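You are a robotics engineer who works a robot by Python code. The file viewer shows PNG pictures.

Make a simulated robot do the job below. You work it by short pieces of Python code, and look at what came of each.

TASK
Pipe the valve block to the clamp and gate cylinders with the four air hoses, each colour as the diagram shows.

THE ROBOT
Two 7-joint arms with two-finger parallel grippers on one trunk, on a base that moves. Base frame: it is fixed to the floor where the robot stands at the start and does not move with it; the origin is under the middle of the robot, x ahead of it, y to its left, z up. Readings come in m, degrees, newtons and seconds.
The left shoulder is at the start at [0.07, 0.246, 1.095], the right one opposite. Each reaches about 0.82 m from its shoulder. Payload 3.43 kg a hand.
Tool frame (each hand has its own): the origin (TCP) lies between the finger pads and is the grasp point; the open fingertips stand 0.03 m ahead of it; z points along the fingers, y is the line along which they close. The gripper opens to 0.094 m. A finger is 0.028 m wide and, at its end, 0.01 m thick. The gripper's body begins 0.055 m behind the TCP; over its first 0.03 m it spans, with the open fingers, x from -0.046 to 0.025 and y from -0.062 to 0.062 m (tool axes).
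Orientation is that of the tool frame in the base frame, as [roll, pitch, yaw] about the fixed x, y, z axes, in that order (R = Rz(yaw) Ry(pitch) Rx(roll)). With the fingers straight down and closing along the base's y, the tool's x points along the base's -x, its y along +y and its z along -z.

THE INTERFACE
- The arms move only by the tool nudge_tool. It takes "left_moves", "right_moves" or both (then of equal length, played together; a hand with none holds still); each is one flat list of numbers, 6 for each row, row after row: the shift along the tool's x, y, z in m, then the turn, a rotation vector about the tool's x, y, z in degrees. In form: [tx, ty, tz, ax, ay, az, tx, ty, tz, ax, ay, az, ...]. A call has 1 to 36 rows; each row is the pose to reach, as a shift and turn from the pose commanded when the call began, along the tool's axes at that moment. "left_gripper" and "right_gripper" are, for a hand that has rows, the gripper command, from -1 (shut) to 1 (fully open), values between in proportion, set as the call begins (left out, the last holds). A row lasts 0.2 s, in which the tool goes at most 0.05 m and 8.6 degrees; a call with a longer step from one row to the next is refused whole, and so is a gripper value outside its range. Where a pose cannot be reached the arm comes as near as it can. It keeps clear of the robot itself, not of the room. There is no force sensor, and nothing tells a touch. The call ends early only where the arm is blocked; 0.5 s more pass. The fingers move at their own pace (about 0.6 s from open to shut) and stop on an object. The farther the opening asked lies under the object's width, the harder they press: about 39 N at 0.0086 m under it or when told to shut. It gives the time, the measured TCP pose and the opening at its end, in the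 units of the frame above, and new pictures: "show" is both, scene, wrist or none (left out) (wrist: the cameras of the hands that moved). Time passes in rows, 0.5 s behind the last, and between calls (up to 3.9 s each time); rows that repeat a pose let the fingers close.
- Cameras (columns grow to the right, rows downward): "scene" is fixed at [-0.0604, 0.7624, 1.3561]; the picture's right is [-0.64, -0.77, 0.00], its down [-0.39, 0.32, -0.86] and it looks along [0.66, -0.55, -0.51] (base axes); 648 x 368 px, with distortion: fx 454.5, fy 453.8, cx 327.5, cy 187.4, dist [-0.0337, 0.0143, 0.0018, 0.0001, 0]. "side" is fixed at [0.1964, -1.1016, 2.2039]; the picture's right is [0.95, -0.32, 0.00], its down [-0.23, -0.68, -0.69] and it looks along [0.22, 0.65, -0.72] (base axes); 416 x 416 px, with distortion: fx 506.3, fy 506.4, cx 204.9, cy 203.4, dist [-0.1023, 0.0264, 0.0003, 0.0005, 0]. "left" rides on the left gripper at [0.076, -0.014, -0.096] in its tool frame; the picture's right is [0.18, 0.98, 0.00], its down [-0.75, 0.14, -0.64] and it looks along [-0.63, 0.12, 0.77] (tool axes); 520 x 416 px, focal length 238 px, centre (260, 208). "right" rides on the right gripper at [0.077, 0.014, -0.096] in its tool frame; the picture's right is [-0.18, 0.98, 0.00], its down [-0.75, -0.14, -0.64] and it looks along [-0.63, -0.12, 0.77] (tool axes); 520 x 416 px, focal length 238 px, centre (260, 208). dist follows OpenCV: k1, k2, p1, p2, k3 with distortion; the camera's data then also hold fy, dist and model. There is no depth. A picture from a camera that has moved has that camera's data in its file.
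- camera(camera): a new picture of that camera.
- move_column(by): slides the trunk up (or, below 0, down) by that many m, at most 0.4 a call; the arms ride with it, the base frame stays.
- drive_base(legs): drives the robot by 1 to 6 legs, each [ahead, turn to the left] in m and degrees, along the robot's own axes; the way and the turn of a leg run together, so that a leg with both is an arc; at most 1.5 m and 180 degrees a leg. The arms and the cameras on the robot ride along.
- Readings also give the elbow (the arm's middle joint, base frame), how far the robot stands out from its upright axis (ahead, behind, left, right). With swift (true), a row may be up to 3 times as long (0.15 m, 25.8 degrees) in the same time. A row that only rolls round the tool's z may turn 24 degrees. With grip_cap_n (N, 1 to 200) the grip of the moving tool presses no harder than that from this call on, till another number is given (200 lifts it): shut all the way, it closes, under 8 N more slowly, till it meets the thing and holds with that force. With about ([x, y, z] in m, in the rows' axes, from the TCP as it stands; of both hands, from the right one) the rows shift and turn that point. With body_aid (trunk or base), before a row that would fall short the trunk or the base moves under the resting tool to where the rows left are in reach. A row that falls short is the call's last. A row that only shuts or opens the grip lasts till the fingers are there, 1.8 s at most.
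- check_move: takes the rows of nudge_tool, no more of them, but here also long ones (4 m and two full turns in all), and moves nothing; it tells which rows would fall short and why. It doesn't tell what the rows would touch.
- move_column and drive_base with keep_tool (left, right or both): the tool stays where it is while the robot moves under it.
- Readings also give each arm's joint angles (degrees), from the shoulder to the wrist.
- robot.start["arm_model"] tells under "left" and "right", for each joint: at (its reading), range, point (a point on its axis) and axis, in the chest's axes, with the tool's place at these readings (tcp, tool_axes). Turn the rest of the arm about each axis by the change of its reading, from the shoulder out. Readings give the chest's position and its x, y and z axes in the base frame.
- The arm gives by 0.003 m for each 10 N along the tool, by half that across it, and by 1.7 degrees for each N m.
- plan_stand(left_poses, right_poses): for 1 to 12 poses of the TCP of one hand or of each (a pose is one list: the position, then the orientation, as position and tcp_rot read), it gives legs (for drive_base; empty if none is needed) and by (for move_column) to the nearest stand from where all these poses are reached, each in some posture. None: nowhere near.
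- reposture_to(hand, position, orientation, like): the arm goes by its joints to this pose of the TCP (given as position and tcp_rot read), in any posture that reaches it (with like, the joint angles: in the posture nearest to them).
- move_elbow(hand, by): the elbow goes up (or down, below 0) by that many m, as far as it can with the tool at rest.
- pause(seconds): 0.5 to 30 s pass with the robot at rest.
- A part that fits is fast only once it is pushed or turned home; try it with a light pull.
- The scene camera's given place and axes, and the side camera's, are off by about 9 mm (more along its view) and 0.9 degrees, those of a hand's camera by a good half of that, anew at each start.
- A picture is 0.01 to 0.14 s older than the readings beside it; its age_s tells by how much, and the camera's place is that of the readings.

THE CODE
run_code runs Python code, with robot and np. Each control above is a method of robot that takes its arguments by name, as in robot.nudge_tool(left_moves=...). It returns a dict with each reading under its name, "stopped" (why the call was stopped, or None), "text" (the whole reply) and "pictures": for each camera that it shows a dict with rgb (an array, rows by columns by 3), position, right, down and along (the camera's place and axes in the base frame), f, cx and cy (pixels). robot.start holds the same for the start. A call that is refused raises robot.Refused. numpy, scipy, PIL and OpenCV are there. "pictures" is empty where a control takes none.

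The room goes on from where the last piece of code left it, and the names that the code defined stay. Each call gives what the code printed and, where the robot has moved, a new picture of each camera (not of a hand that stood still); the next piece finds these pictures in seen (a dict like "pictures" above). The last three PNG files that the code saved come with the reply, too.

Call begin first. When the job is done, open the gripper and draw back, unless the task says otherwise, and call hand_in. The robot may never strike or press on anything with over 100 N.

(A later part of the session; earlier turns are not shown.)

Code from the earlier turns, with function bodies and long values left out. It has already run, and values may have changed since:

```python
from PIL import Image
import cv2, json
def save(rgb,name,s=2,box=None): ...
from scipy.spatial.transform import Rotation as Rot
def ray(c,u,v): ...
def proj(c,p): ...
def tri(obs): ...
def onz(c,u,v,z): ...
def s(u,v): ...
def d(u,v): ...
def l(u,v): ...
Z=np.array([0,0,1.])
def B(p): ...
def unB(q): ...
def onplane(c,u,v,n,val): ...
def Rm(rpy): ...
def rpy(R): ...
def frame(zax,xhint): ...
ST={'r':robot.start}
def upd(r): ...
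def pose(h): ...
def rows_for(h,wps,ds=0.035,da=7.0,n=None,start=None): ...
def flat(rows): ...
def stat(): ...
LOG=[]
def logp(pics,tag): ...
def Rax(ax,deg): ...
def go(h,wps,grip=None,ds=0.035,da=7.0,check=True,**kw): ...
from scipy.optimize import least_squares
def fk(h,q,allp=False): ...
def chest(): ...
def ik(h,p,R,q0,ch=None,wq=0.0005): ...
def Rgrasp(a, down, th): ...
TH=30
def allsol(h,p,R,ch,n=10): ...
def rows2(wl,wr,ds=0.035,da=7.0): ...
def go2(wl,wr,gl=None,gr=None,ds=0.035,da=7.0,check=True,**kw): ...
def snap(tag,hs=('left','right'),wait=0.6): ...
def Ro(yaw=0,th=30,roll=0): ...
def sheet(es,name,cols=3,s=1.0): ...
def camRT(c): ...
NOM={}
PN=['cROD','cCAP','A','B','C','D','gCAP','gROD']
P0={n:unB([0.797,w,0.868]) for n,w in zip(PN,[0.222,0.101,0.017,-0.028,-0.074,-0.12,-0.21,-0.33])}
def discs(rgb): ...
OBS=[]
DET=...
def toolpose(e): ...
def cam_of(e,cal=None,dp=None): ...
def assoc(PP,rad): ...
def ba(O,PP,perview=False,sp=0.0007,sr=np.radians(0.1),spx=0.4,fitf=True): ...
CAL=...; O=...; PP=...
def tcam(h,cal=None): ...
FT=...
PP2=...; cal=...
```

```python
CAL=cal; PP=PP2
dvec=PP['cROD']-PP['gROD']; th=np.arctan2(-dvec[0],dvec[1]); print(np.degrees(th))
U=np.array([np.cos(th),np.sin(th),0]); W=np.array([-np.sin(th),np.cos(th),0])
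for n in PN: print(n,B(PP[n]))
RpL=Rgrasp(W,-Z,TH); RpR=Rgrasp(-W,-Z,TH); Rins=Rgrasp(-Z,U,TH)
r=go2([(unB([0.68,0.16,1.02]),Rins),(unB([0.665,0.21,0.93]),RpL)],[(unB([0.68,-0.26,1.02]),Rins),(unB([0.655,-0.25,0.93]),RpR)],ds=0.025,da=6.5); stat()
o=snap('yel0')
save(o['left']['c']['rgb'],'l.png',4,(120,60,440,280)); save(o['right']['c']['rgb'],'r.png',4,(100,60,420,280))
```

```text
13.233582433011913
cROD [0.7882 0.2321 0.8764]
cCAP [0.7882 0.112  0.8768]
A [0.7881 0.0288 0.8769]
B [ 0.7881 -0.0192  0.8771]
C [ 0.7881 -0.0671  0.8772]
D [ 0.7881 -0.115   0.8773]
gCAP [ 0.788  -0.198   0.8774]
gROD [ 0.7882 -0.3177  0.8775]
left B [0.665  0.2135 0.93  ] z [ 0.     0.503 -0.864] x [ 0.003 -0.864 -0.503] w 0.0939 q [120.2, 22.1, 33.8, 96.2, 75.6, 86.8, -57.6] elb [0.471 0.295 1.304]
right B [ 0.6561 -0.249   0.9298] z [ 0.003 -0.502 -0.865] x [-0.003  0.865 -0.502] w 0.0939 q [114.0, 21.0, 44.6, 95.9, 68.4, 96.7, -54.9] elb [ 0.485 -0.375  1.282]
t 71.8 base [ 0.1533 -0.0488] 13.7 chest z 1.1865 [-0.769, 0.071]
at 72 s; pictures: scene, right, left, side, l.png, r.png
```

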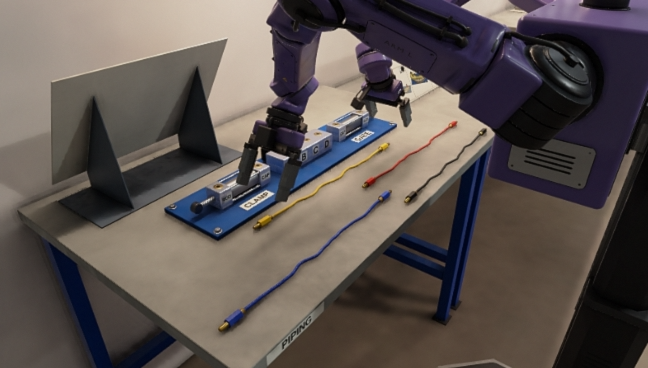

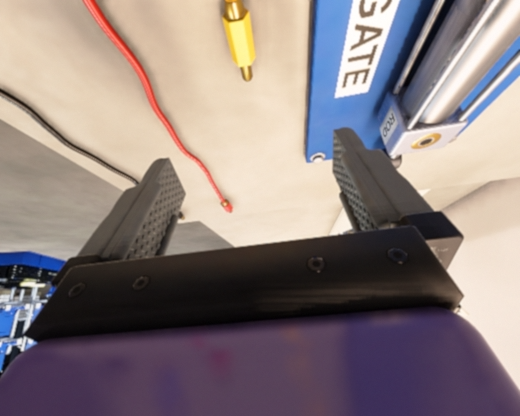

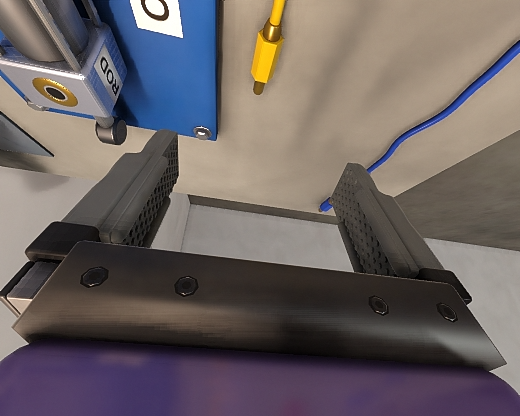

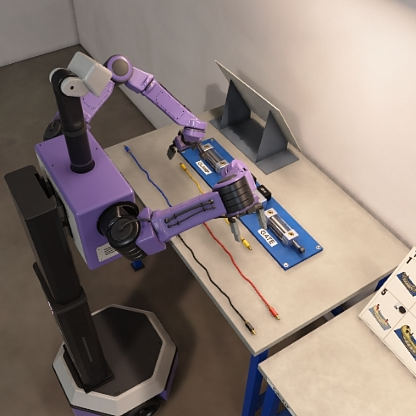

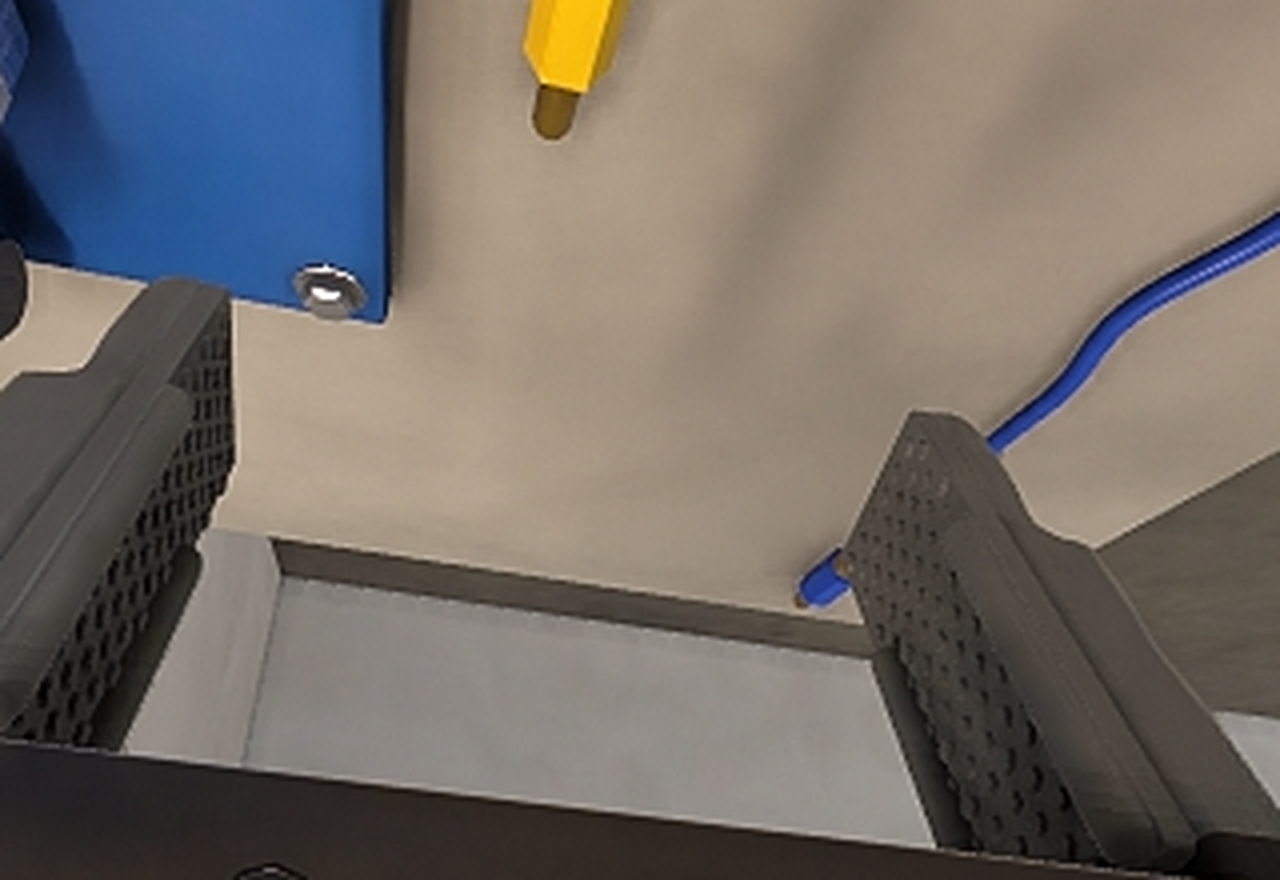

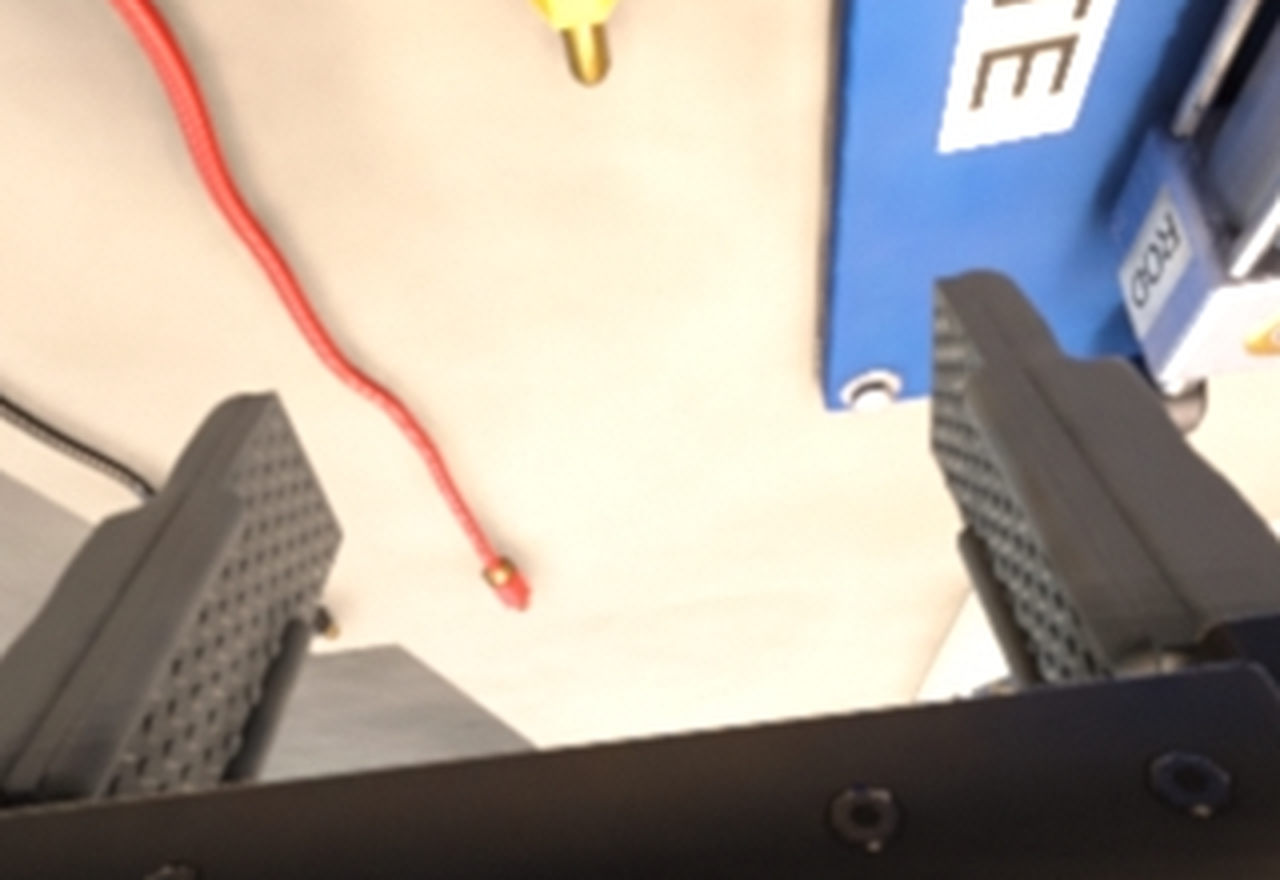

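```python
YV=[o]
r=go2([(unB([0.665,0.245,0.90]),Rgrasp(W,-Z,-5))],[(unB([0.655,-0.275,0.90]),Rgrasp(-W,-Z,-5))],ds=0.025,da=6); YV.append(snap('yel1'))
r=go2([(unB([0.63,0.235,0.90]),Rax(Z,-35)@Rgrasp(W,-Z,10))],[(unB([0.62,-0.265,0.90]),Rax(Z,35)@Rgrasp(-W,-Z,10))],ds=0.025,da=6); YV.append(snap('yel2'))
def C_(e):
    if 'tp' not in e: e['tp']=toolpose(e)
    return cam_of(e)
def crop(e,pt,half=45,s=6):
    c=C_(e) if e['cam'] in('left','right') else e['c']; u,v=proj(c,pt); x0=int(round(u))-half; y0=int(round(v))-half
    im=Image.fromarray(np.asarray(e['c']['rgb']).astype(np.uint8)).crop((x0,y0,x0+2*half,y0+2*half)).resize((2*half*s,2*half*s),Image.BICUBIC)
    return np.array(im),(x0,y0)
ims=[]
for h,pt in(('left',unB([0.666,0.215,0.83])),('right',unB([0.657,-0.235,0.83]))):
    for v in YV:
        a,org=crop(v[h],pt,50,5); ims.append(a); print(h,org)
sheet(ims,'l.png')
```

```text
left (224, 7)
left (218, 54)
left (154, 67)
right (186, -17)
right (196, 34)
right (267, 52)
at 77 s; pictures: scene, right, left, side, l.png
```

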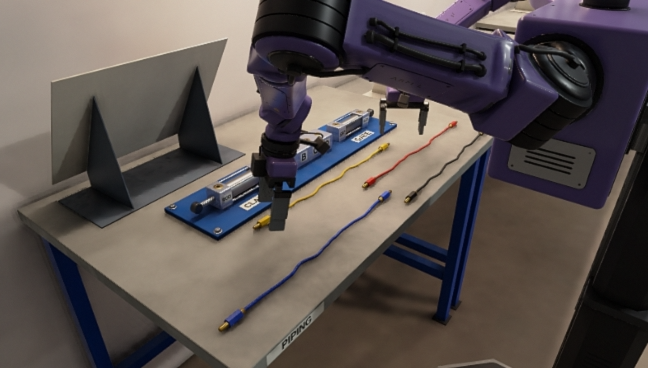

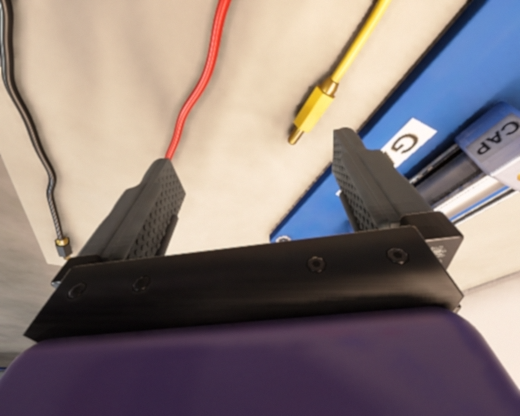

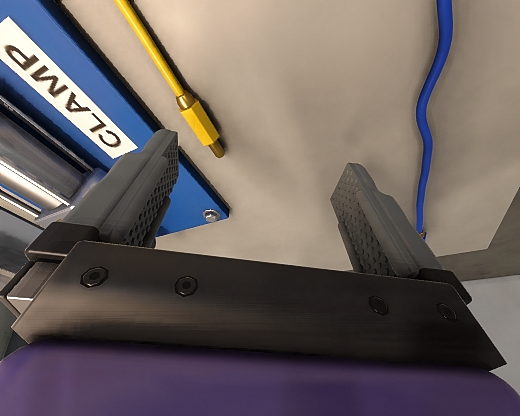

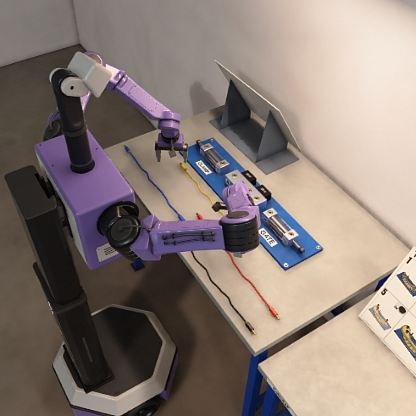

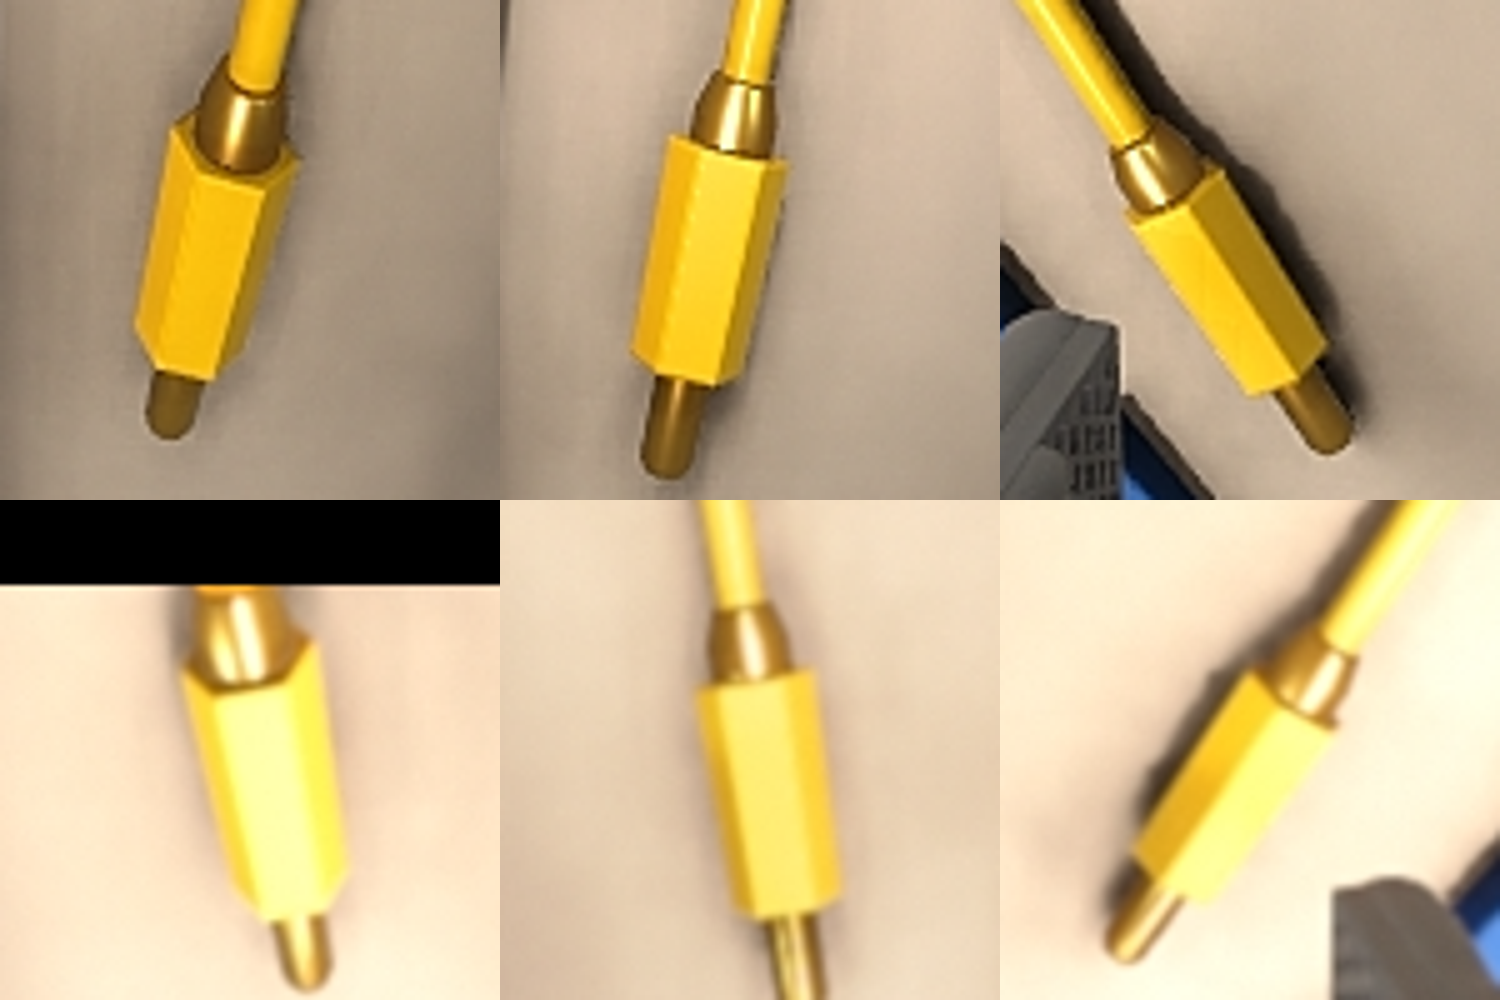

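```python
def plugR(yaw,pitch=0,roll=0,sgn=1):
    a=Rax(Z,yaw)@(sgn*W); s_=np.cross(Z,a); R=np.column_stack([s_,Z,a])   # x: side, y: up, z: stem
    if np.linalg.det(R)<0: R[:,0]*=-1
    return R@Rax([1,0,0],pitch)@Rax([0,0,1],roll)
def hexpt(k,zz,r): t=np.radians(60*k); return np.array([r*np.cos(t),r*np.sin(t),zz])
def cpx(org,s,x,y): return np.array([org[0]+x/s-0.5,org[1]+y/s-0.5])
# k=0: +x side (picture left), 1,2: top, 3: other side
picks=[(0,(224,7),{('r',0):(172,128),('r',1):(190,172),('r',2):(259,190),('r',3):(297,160),('f',0):(135,325),('f',1):(158,367),('f',2):(213,380)}),
(1,(218,54),{('r',0):(170,135),('r',1):(197,147),('r',2):(258,158),('r',3):(289,160),('f',0):(131,352),('f',1):(157,374),('f',2):(215,386),('f',3):(243,372)}),
(2,(154,67),{('r',1):(127,217),('r',2):(185,198),('r',3):(225,172),('f',1):(248,395),('f',2):(292,378),('f',3):(328,348)})]
def f(x,sg):
    R=plugR(x[3],x[4],x[5]); out=[]
    for vi,org,pk in picks:
        c=C_(YV[vi]['left'])
        for (e_,k),xy in pk.items():
            out.append(proj(c,unB(x[:3])+R@hexpt(k if sg>0 else 3-k,0 if e_=='f' else -x[7],x[6]))-cpx(org,5,*xy))
    return np.concatenate(out)
for sg in(1,-1):
    s_=least_squares(f,[0.666,0.23,0.83,0,0,0,0.009,0.03],args=(sg,),x_scale=[.001]*3+[1]*3+[.001]*2); print(sg,s_.x,np.sqrt((s_.fun**2).mean()))
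print(B(plugR(0)[:,0]))
```

```text
1 [  0.6716   0.2274   0.8416  -0.4095 -21.9532  -6.4396  -0.0078   0.0258] 3.063829195955123
-1 [ 0.6719  0.2315  0.8287 -1.1313 -2.4086  3.1995  0.0079  0.0276] 0.6358063174044161
[-1.  0.  0.]
at 77 s; pictures: none, as the robot has not moved
```

```python
def f(x):
    R=plugR(x[3],x[4],x[5]); out=[]
    for vi,org,pk in picks:
        c=C_(YV[vi]['left'])
        for (e_,k),xy in pk.items():
            out.append((proj(c,unB(x[:3]+x[8+3*vi:11+3*vi])+R@hexpt(3-k,0 if e_=='f' else -x[7],x[6]))-cpx(org,5,*xy))/0.4)
    out.append(x[8:]/0.0006)
    return np.concatenate(out)
s_=least_squares(f,[0.666,0.23,0.83,0,0,0,0.009,0.03]+[0]*9,x_scale=[.001]*3+[1]*3+[.001]*11); print(s_.x,(s_.fun[:-9].reshape(-1,2)*0.4).round(1).T)
DIM=dict(r=s_.x[6],L=s_.x[7],rs=0.004,Ls=0.018)
def draw_plug(img,org,s,c,p,R,col=(255,0,255),hexl=True):
    def px(q): uv=proj(c,p+R@q); return (int(round(((uv[0]+.5-org[0])*s-.5)*16)),int(round(((uv[1]+.5-org[1])*s-.5)*16)))
    def ln(a,b): cv2.line(img,px(a),px(b),col,1,cv2.LINE_AA,4)
    if hexl:
      for k in range(6):
        for zz in(0,-DIM['L']): ln(hexpt(k,zz,DIM['r']),hexpt(k+1,zz,DIM['r']))
        ln(hexpt(k,0,DIM['r']),hexpt(k,-DIM['L'],DIM['r']))
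    for k in range(24): ln(hexpt(k/4,DIM['Ls'],DIM['rs']),hexpt((k+1)/4,DIM['Ls'],DIM['rs']))
    v=R.T@(p-c['position']); n=np.cross(v,[0,0,1.]); n/=np.linalg.norm(n)
    for sg in(1,-1): ln(sg*n*DIM['rs'],sg*n*DIM['rs']+[0,0,DIM['Ls']])
x=s_.x; ims=[]
for vi,v in enumerate(YV):
    a,org=crop(v['left'],unB([0.67,0.222,0.83]),45,6); draw_plug(a,org,6,C_(v['left']),unB(x[:3]+x[8+3*vi:11+3*vi]),plugR(*x[3:6])); ims.append(a)
sheet(ims,'l.png')
```

```text
[ 0.6718  0.2314  0.829  -1.0162 -2.5982  2.7779  0.0079  0.0275 -0.0003
  0.0001 -0.0006  0.0003 -0.      0.0004  0.0001 -0.      0.0002] [[-0.3  1.   0.1 -0.1  0.1 -0.4 -0.5 -0.3  0.   0.3 -0.1  0.3  0.  -0.1
  -0.1  1.  -0.7 -0.8  0.1  0.5 -0. ]
 [-0.6 -0.4 -0.3  0.4  0.4  0.2  0.6 -0.1 -0.2  0.5  0.5  0.  -0.8 -0.8
   0.8  1.1  0.7 -1.1 -0.1  0.1 -0.8]]
at 77 s; pictures: l.png
```

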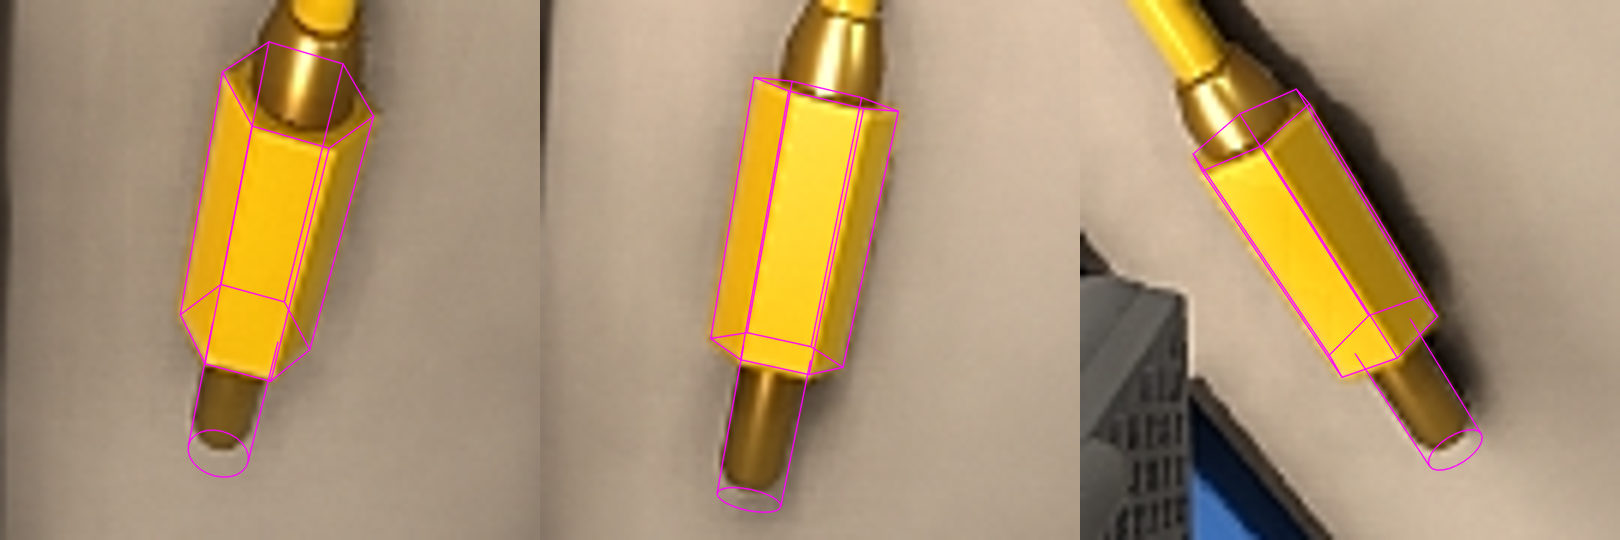

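```python
DIM=dict(r=0.008,L=0.028,rs=0.0036,Ls=0.0155)
def fitplug(views,x0,sgn,zfix=None):
    # views: (entry, org, scale, {('r'|'f',k):(x,y)}), k=0..3 from picture-left vertex over the top to picture-right
    def f(x):
        R=plugR(x[3],0,x[4],sgn); out=[]
        for j,(e,org,s,pk) in enumerate(views):
            c=C_(e)
            for (e_,k),xy in pk.items():
                q=hexpt(3-k,0 if e_=='f' else -DIM['L'],DIM['r'])
                out.append((proj(c,unB(x[:3]+x[5+3*j:8+3*j])+R@q)-cpx(org,s,*xy))/0.5)
        out.append(x[5:]/0.0006); out.append([x[4]/5])
        if zfix: out.append([(x[2]-zfix)/0.0003])
        return np.concatenate(out)
    s_=least_squares(f,list(x0)+[0,0]+[0]*3*len(views),x_scale=[.001]*3+[1]*2+[.001]*3*len(views))
    print('plug',s_.x[:5],'rms px',0.5*np.sqrt((s_.fun**2).mean())); return s_.x[:5]
yL=fitplug([(YV[vi]['left'],org,5,pk) for vi,org,pk in picks],[0.67,0.23,0.83],1)
yR=fitplug([(YV[0]['right'],(186,-17),5,{('r',0):(184,170),('r',1):(220,197),('r',2):(288,182),('r',3):(317,140),('f',1):(263,420),('f',2):(325,412),('f',3):(350,372)}),
 (YV[1]['right'],(196,34),5,{('r',0):(197,188),('r',3):(313,170),('f',0):(232,403),('f',1):(255,418),('f',2):(315,412),('f',3):(341,397)}),
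 (YV[2]['right'],(267,52),5,{('r',0):(252,170),('r',2):(338,225),('f',0):(132,352),('f',2):(212,403)})],[0.657,-0.25,0.83],-1)
ims=[]
for h,x,sg in(('left',yL,1),('right',yR,-1)):
  for v in YV:
    a,org=crop(v[h],unB(x[:3])-sg*0.008*W,45,5); draw_plug(a,org,5,C_(v[h]),unB(x[:3]),plugR(x[3],0,x[4],sg)); ims.append(a)
sheet(ims,'l.png')
```

```text
plug [ 0.672   0.2317  0.8278 -1.1638  2.3792] rms px 0.5500854177668036
plug [ 0.6579 -0.2546  0.8273 -2.1868 -0.7618] rms px 0.5378814252320123
at 77 s; pictures: l.png
```

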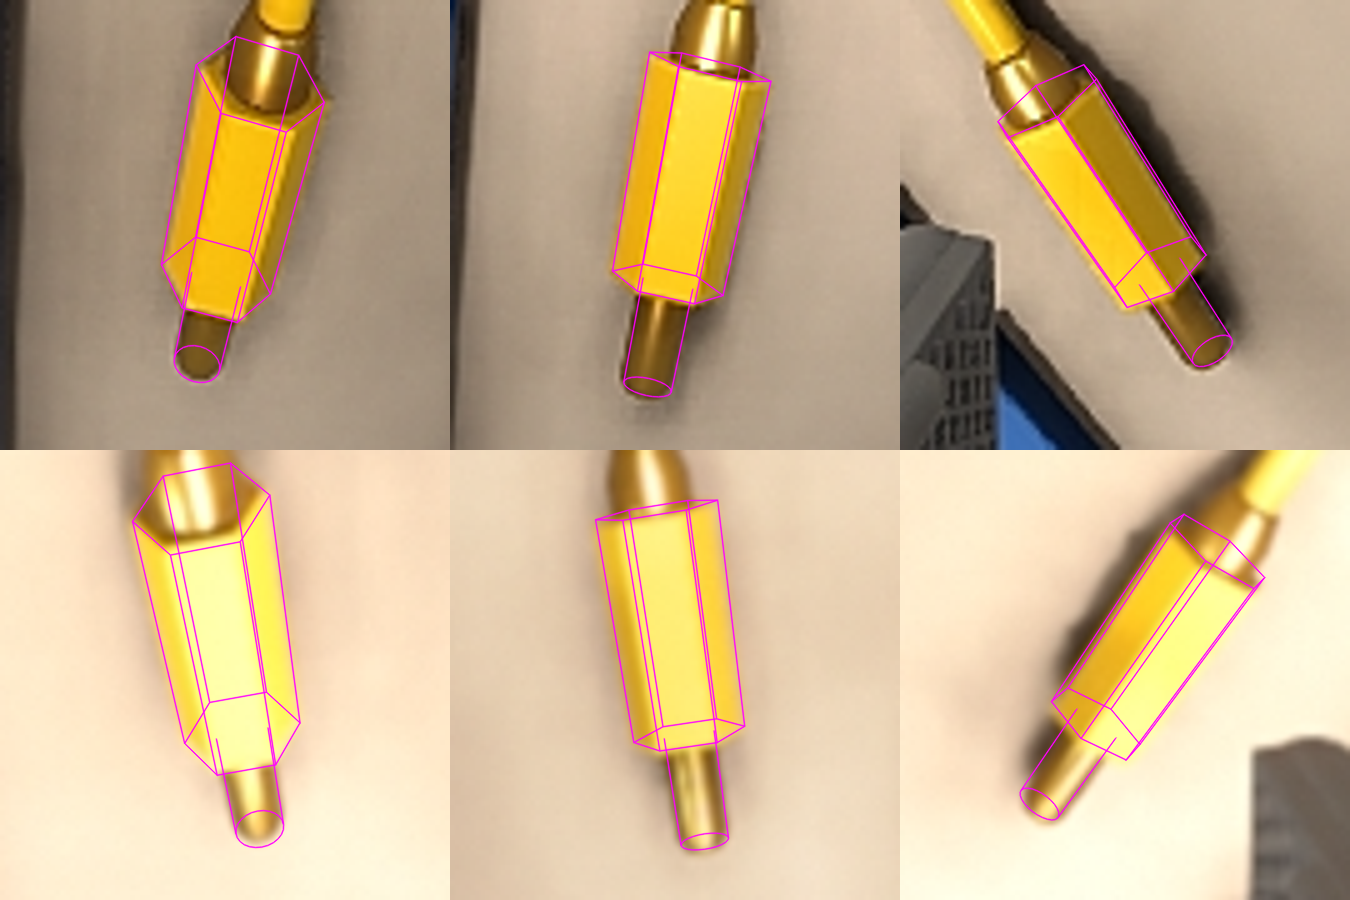

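```python
TH=20; t_=np.radians(TH)
aT=np.array([-np.cos(t_),0,np.sin(t_)]); dT=np.array([np.sin(t_),0,np.cos(t_)])
FT0=np.array([0.014,0,0.03])+0.028*aT-0.0058*dT   # hex front centre in the tool frame
print(FT0)
def gw(w): return 2*w/0.094-1
def grasp_pose(x,sgn,up=0):
    a=plugR(x[3],0,0,sgn)[:,2]; R=Rgrasp(a,-Z,TH); return unB([x[0],x[1],x[2]])-R@FT0+up*Z,R
CMD={h:pose(h) for h in('left','right')}
def fuse(h,k):
    p,R=CMD[h]; pm,Rm_=pose(h); CMD[h]=(p+k*(pm-p),R@Rot.from_rotvec(k*Rot.from_matrix(R.T@Rm_).as_rotvec()).as_matrix())
def mv(wl=None,wr=None,gl=None,gr=None,ds=0.03,da=6.5,k=0.0,check=True,hold=0,**kw):
    ws={h:w for h,w in(('left',wl),('right',wr)) if w is not None}; n=None
    for h,w in ws.items():
        pp,Rp=CMD[h]; kk=[]
        for p,R in w:
            kk.append(max(1,int(np.ceil(max(np.linalg.norm(p-pp)/ds,np.degrees(Rot.from_matrix(Rp.T@R).magnitude())/da)-1e-9)))); pp,Rp=p,R
        n=kk if n is None else [max(a,b) for a,b in zip(n,kk)]
    A={}
    for h,w in ws.items():
        rows=rows_for(h,w,n=n,start=CMD[h]); rows+= [rows[-1]]*hold; assert len(rows)<=36,len(rows); A[h+'_moves']=flat(rows)
    if check:
        c=robot.check_move(**A)
        if check=='only': print(c['text']); return c
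        if 'every row is in reach' not in c['text']: print(c['text']); raise RuntimeError('not in reach')
    if gl is not None: A['left_gripper']=gl
    if gr is not None: A['right_gripper']=gr
    A.update(kw); r=upd(robot.nudge_tool(**A))
    for h,w in ws.items():
        CMD[h]=w[-1]
        if r['stopped']: CMD[h]=pose(h); print(r['text'])
        elif k: fuse(h,k)
    return r
def err():
    for h in CMD:
        p,R=pose(h); print(h,'meas',B(p),'meas-cmd mm',(B(p-CMD[h][0])*1000).round(1),'deg',B(np.degrees(Rot.from_matrix(R@CMD[h][1].T).as_rotvec())).round(2),'w',ST['r'][h+'_gripper_width'])
yL[2]=yR[2]=0.8275
r=mv([grasp_pose(yL,1,0.06),grasp_pose(yL,1,0.02)],[grasp_pose(yR,-1,0.06),grasp_pose(yR,-1,0.02)],gl=gw(0.03),gr=gw(0.03),ds=0.015,da=5)
o=snap('yel_pre'); err()
def showplug(o,xs,half=60,s=5,name='l.png'):
    ims=[]
    for h,x,sg in(('left',xs[0],1),('right',xs[1],-1)):
        a,org=crop(o[h],unB(x[:3])-sg*0.008*W,half,s); draw_plug(a,org,s,C_(o[h]),unB(x[:3]),plugR(x[3],0,x[4],sg)); ims.append(a); print(h,org)
    sheet(ims,name,2)
showplug(o,(yL,yR))
```

```text
[-0.0143  0.      0.0341]
left meas [0.6719 0.2061 0.8769] meas-cmd mm [ 0.4 -0.6  2.2] deg [-0.1   0.19 -0.1 ] w 0.03
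right meas [ 0.658  -0.2294  0.8737] meas-cmd mm [-0.9  0.1 -1. ] deg [-0.1  -0.09  0.29] w 0.0297
left (200, 90)
right (195, 91)
at 81 s; pictures: scene, right, left, side, l.png
```

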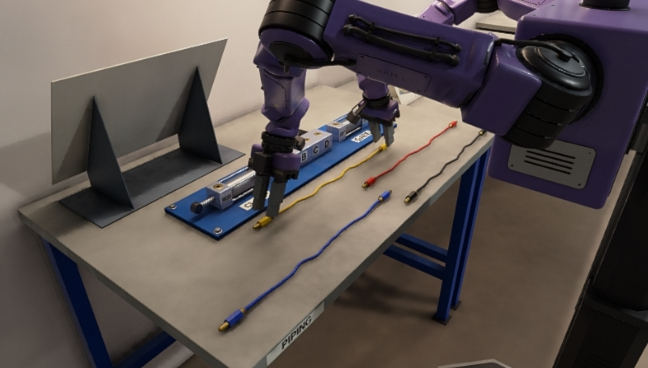

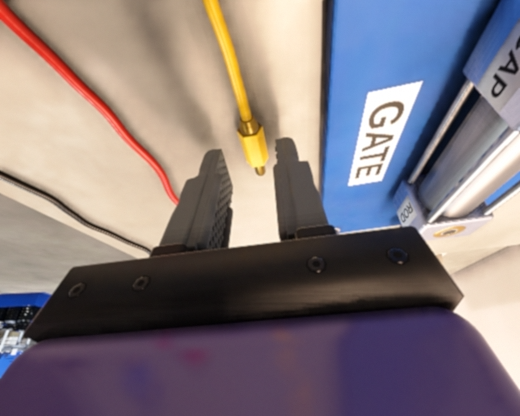

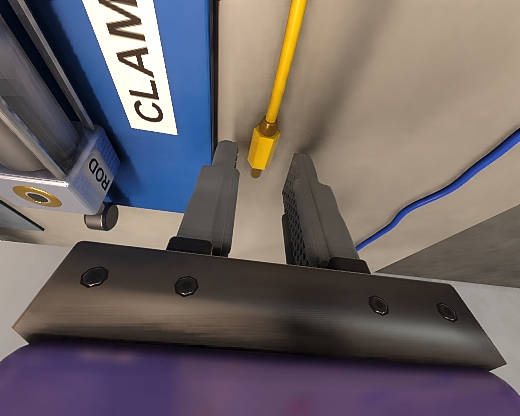

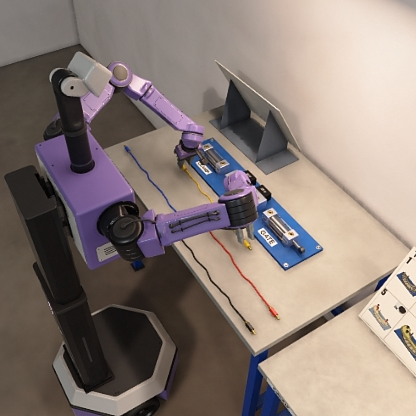

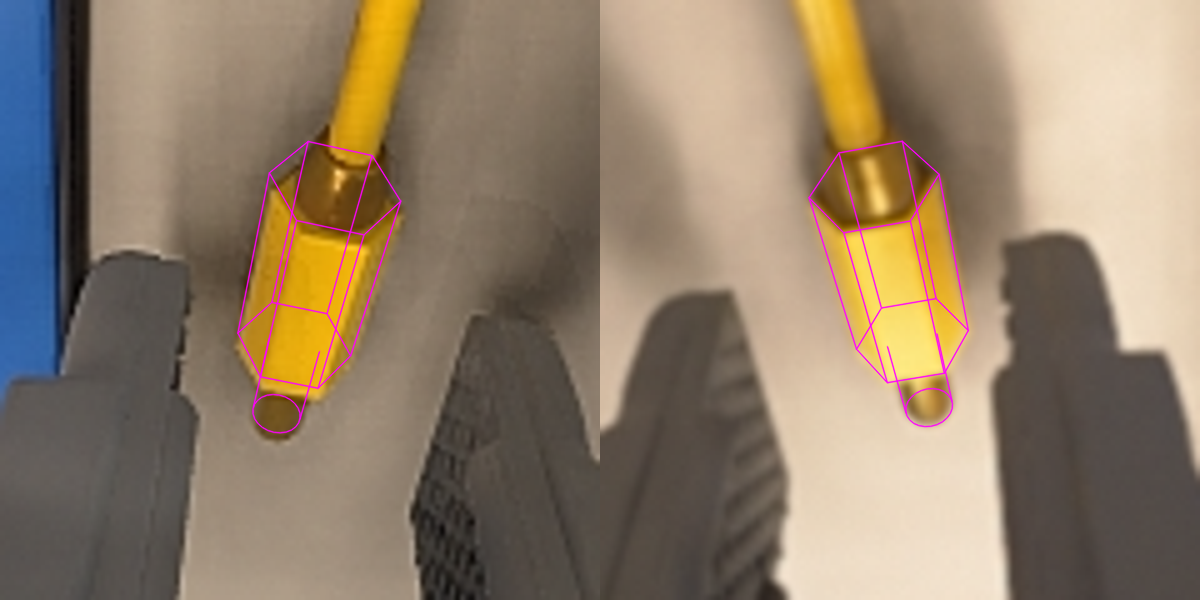

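```python
fuse('left',0.25); fuse('right',0.25)
r=mv([grasp_pose(yL,1,0.0005)],[grasp_pose(yR,-1,0.0005)],ds=0.005); err()
o1=snap('yel_down')
r=mv([CMD['left']],[CMD['right']],gl=-1,gr=-1,hold=4); err()
o=snap('yel_closed')
def held_overlay(e,F=None,a=None,half=50,s=6,roll=0):
    F=FT0 if F is None else F; a=aT if a is None else a
    R=frame(a,[0,1,0])@Rax([0,0,1],roll); c=tcam(e['cam']); u,v=proj(c,F); x0=int(round(u))-half; y0=int(round(v))-half
    im=np.array(Image.fromarray(np.asarray(e['c']['rgb']).astype(np.uint8)).crop((x0,y0,x0+2*half,y0+2*half)).resize((2*half*s,2*half*s),Image.BICUBIC))
    raw=im.copy(); draw_plug(im,(x0,y0),s,c,F,R); return raw,im,(x0,y0)
ims=[]
for h in('left','right'):
    ims.append(held_overlay(o1[h],half=40)[1]); a,b,org=held_overlay(o[h],half=40); ims+= [a,b]; print(org)
sheet(ims,'l.png',3)
```

```text
left meas [0.6721 0.2072 0.8557] meas-cmd mm [0.6 0.5 0.5] deg [-0.1   0.19 -0.1 ] w 0.03
right meas [ 0.6587 -0.2281  0.8544] meas-cmd mm [-0.2  1.3 -0.8] deg [-0.1  -0.09  0.19] w 0.0297
left meas [0.6721 0.2072 0.8556] meas-cmd mm [0.6 0.5 0.4] deg [-0.09  0.28 -0.07] w 0.0144
right meas [ 0.6592 -0.2272  0.8536] meas-cmd mm [ 0.3  2.2 -1.6] deg [-0.1  -0.09  0.29] w 0.0142
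(216, 143)
(216, 140)
at 85 s; pictures: scene, right, left, side, l.png
```

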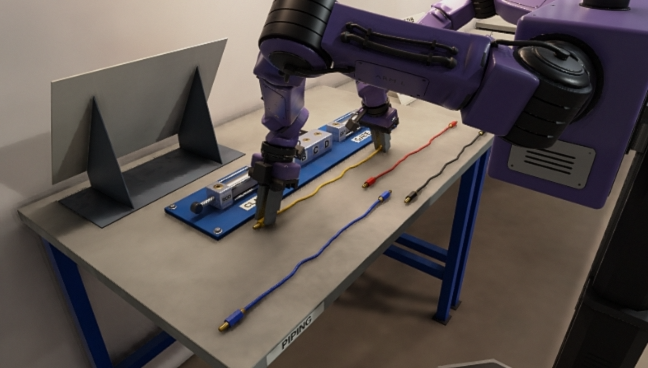

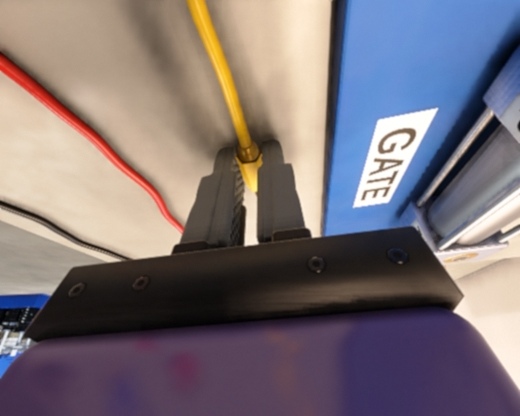

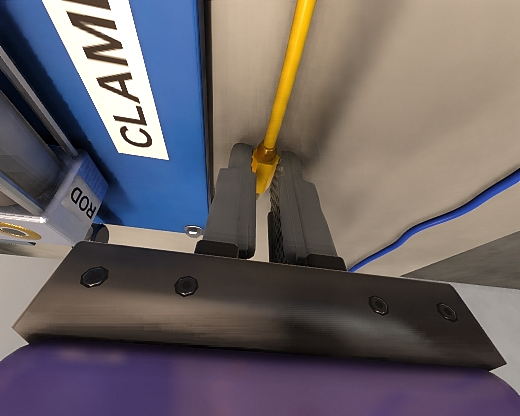

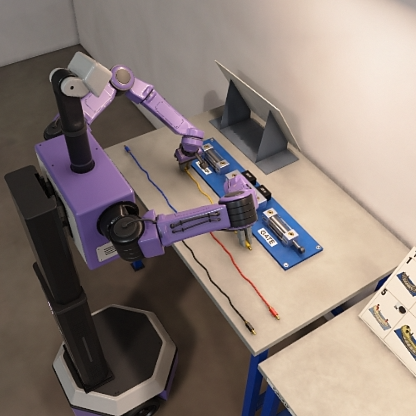

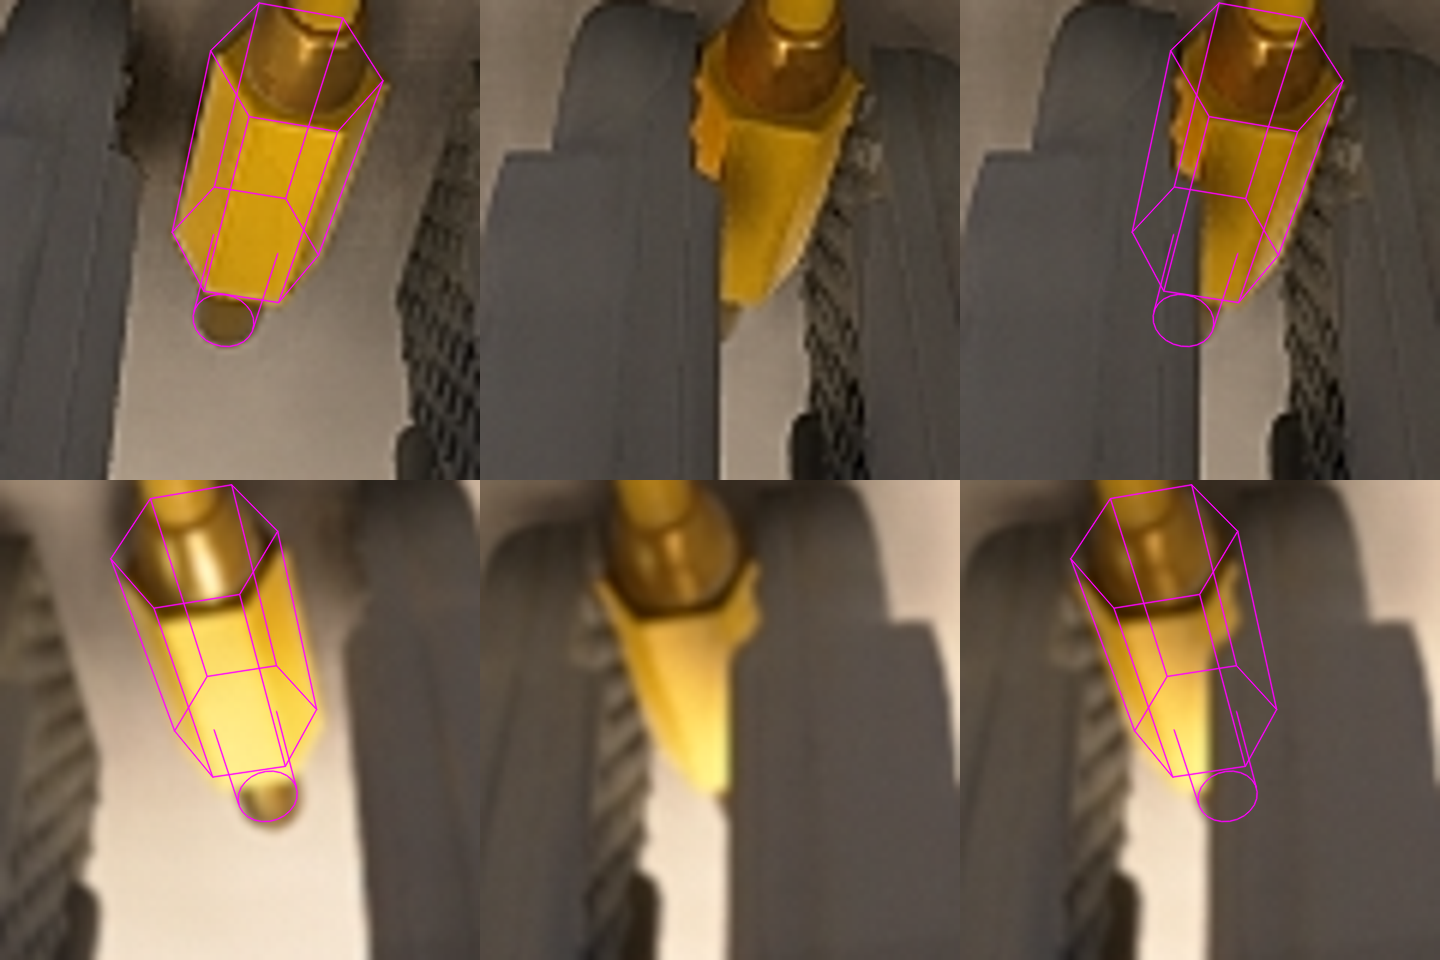

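```python
def held_pose(F,phi,psi,sgn,FTl=None,yaw=0):
    # F: hex front centre (base frame); phi: stem dip; psi: roll toward coming from the front
    a=np.cos(np.radians(phi))*sgn*W-np.sin(np.radians(phi))*Z
    d0=-np.cos(np.radians(phi))*Z-np.sin(np.radians(phi))*sgn*W
    dn=np.cos(np.radians(psi))*d0+np.sin(np.radians(psi))*U
    R=Rax(Z,yaw)@Rgrasp(a,dn,TH); return F-R@(FT0 if FTl is None else FTl),R
def arch(uc,wc,z,span,phi,psi=None):
    psi=phi if psi is None else psi
    return held_pose(unB([uc,wc+span/2,z]),phi,psi,1),held_pose(unB([uc,wc-span/2,z]),phi,psi,-1)
def mva(lst,**kw):
    ws=[arch(*a) for a in lst]; return mv([w[0] for w in ws],[w[1] for w in ws],**kw)
r=mv([grasp_pose(yL,1,0.02)],[grasp_pose(yR,-1,0.02)],ds=0.01)
r=mva([(0.66,-0.012,0.90,0.475,10),(0.66,-0.02,0.93,0.45,30)],ds=0.015,da=5); err()
```

```text
left meas [0.646  0.1952 0.9643] meas-cmd mm [-0.4  0.2  1.4] deg [-0.03  0.3  -0.28] w 0.0144
right meas [ 0.6462 -0.2329  0.962 ] meas-cmd mm [-0.2  2.1 -0.9] deg [0.1  0.09 0.37] w 0.0142
at 88 s; pictures: scene, right, left, side
```

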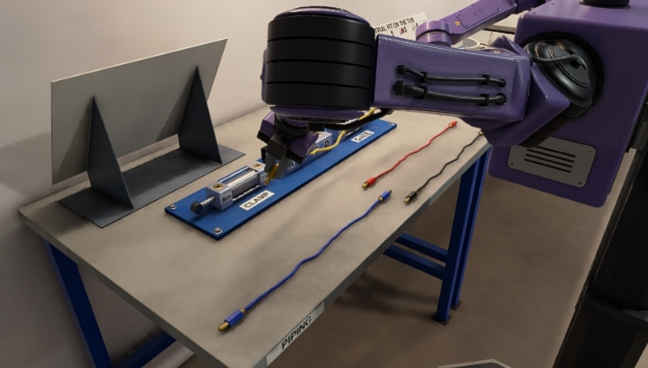

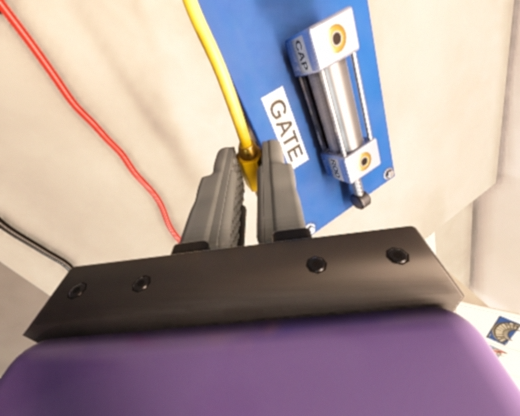

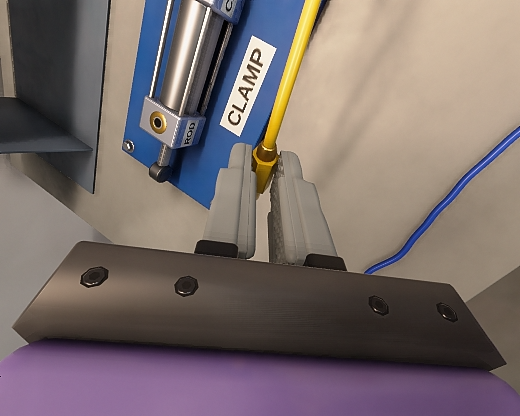

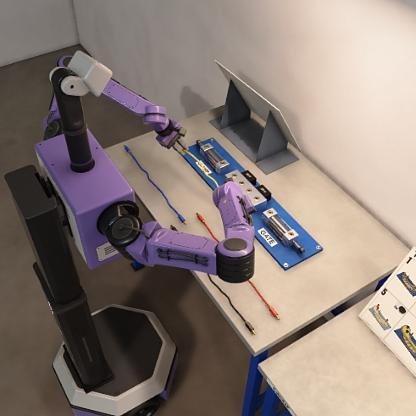

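```python
fuse('left',0.25); fuse('right',0.25)
r=mva([(0.67,-0.04,0.94,0.41,45),(0.68,-0.06,0.95,0.36,60),(0.70,-0.08,0.95,0.30,75),(0.72,-0.10,0.95,0.26,90)],ds=0.015,da=5); err(); stat()
```

```text
left meas [0.6939 0.03   0.9748] meas-cmd mm [ 1.1 -0.  -0.3] deg [-0.   -0.1  -0.13] w 0.0144
right meas [ 0.6911 -0.2312  0.9742] meas-cmd mm [-1.7 -1.2 -0.9] deg [-0.13 -0.3  -0.01] w 0.0142
left B [0.6939 0.03   0.9748] z [ 0.94  -0.002 -0.34 ] x [ 0.34  -0.001  0.94 ] w 0.0144 q [84.5, 35.1, 68.7, 118.9, -27.9, 97.1, 77.4] elb [0.47  0.343 1.155]
right B [ 0.6911 -0.2312  0.9742] z [ 0.941 -0.001 -0.337] x [0.337 0.002 0.941] w 0.0142 q [79.1, 58.2, 72.6, 127.1, -29.8, 81.9, 77.9] elb [ 0.395 -0.524  1.146]
t 93.2 base [ 0.1533 -0.0488] 13.7 chest z 1.1891 [-0.769, 0.071]
at 93 s; pictures: scene, right, left, side
```

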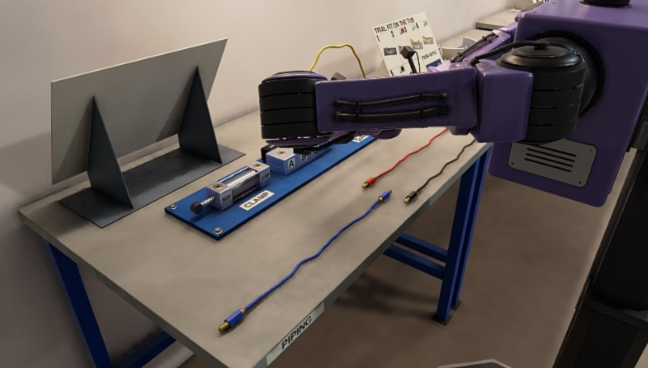

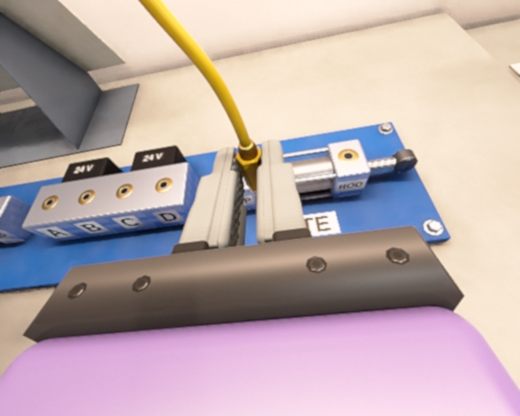

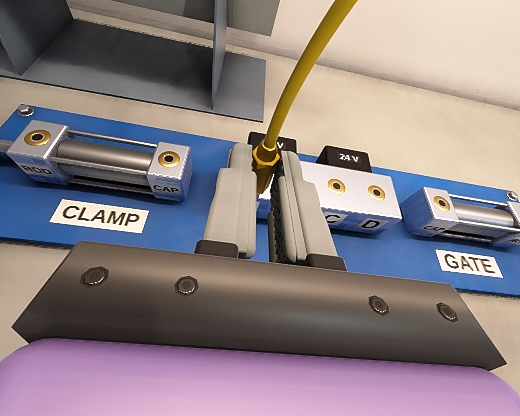

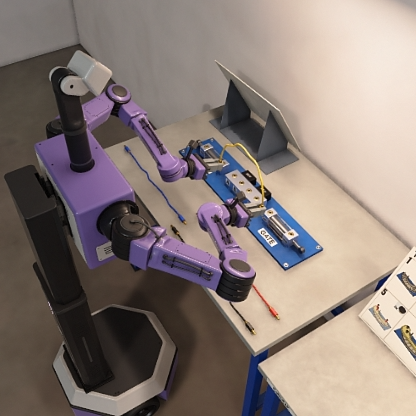

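```python
fuse('left',0.25); fuse('right',0.25)
YAW={'left':-25,'right':25}; SG={'left':1,'right':-1}
OFF={'left':np.zeros(3),'right':np.zeros(3)}
def port_pose(h,n,dz,yaw=None,off=None):
    # dz: height of the hex front above the port face
    return held_pose(PP[n]+dz*Z+unB(OFF[h] if off is None else off),90,90,SG[h],yaw=YAW[h] if yaw is None else yaw)
r=mv([port_pose('left','B',0.06),port_pose('left','B',0.028)],[port_pose('right','gCAP',0.06),port_pose('right','gCAP',0.028)],ds=0.012,da=4); o=snap('yel_hover'); err(); stat()
def other(h): return 'right' if h=='left' else 'left'
def drawport(img,org,s,c,P_,col=(0,255,0)):
    def px(q): uv=proj(c,q); return (int(round(((uv[0]+.5-org[0])*s-.5)*16)),int(round(((uv[1]+.5-org[1])*s-.5)*16)))
    for rr in(0.0044,0.01):
        for k in range(24): cv2.line(img,px(P_+hexpt(k/4,0,rr)),px(P_+hexpt((k+1)/4,0,rr)),col,1,cv2.LINE_AA,4)
def inspect(o,ports,name='l.png',half=30,s=8):
    ims=[]
    for h in('left','right'):
        p,R=toolpose(o[h]); F=p+R@FT0; Rp=R@frame(aT,[0,1,0])
        for cam in(h,other(h)):
            c=C_(o[cam]); a,org=crop(o[cam],PP[ports[h]]+0.012*Z,half,s); b=a.copy(); draw_plug(b,org,s,c,F,Rp,hexl=(cam!=h)); drawport(b,org,s,c,PP[ports[h]])
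            ims.append((a,b)); print(h,'seen by',cam,org)
    sheet([i[0] for i in ims]+[i[1] for i in ims],name,4)
PT={'left':'B','right':'gCAP'}
inspect(o,PT,half=28,s=7)
```

```text
left meas [ 0.7624 -0.0073  0.9315] meas-cmd mm [-1.1  0.4  1.3] deg [ 0.19 -0.09  0.13] w 0.0144
right meas [ 0.7634 -0.2095  0.9299] meas-cmd mm [-0.  -0.  -0.6] deg [-0.05 -0.13 -0.12] w 0.0142
left B [ 0.7624 -0.0073  0.9315] z [ 0.853 -0.394 -0.342] x [ 0.309 -0.147  0.94 ] w 0.0144 q [77.8, 35.4, 72.5, 100.3, -22.0, 48.0, 88.0] elb [0.464 0.342 1.129]
right B [ 0.7634 -0.2095  0.9299] z [ 0.853  0.395 -0.34 ] x [0.308 0.145 0.94 ] w 0.0142 q [74.2, 55.5, 76.2, 105.6, -25.7, 32.6, 93.2] elb [ 0.4   -0.516  1.13 ]
t 96.5 base [ 0.1533 -0.0488] 13.7 chest z 1.1891 [-0.769, 0.071]
left seen by left (225, 168)
left seen by right (60, 123)
right seen by right (233, 164)
right seen by left (400, 127)
at 96 s; pictures: scene, right, left, side, l.png
```

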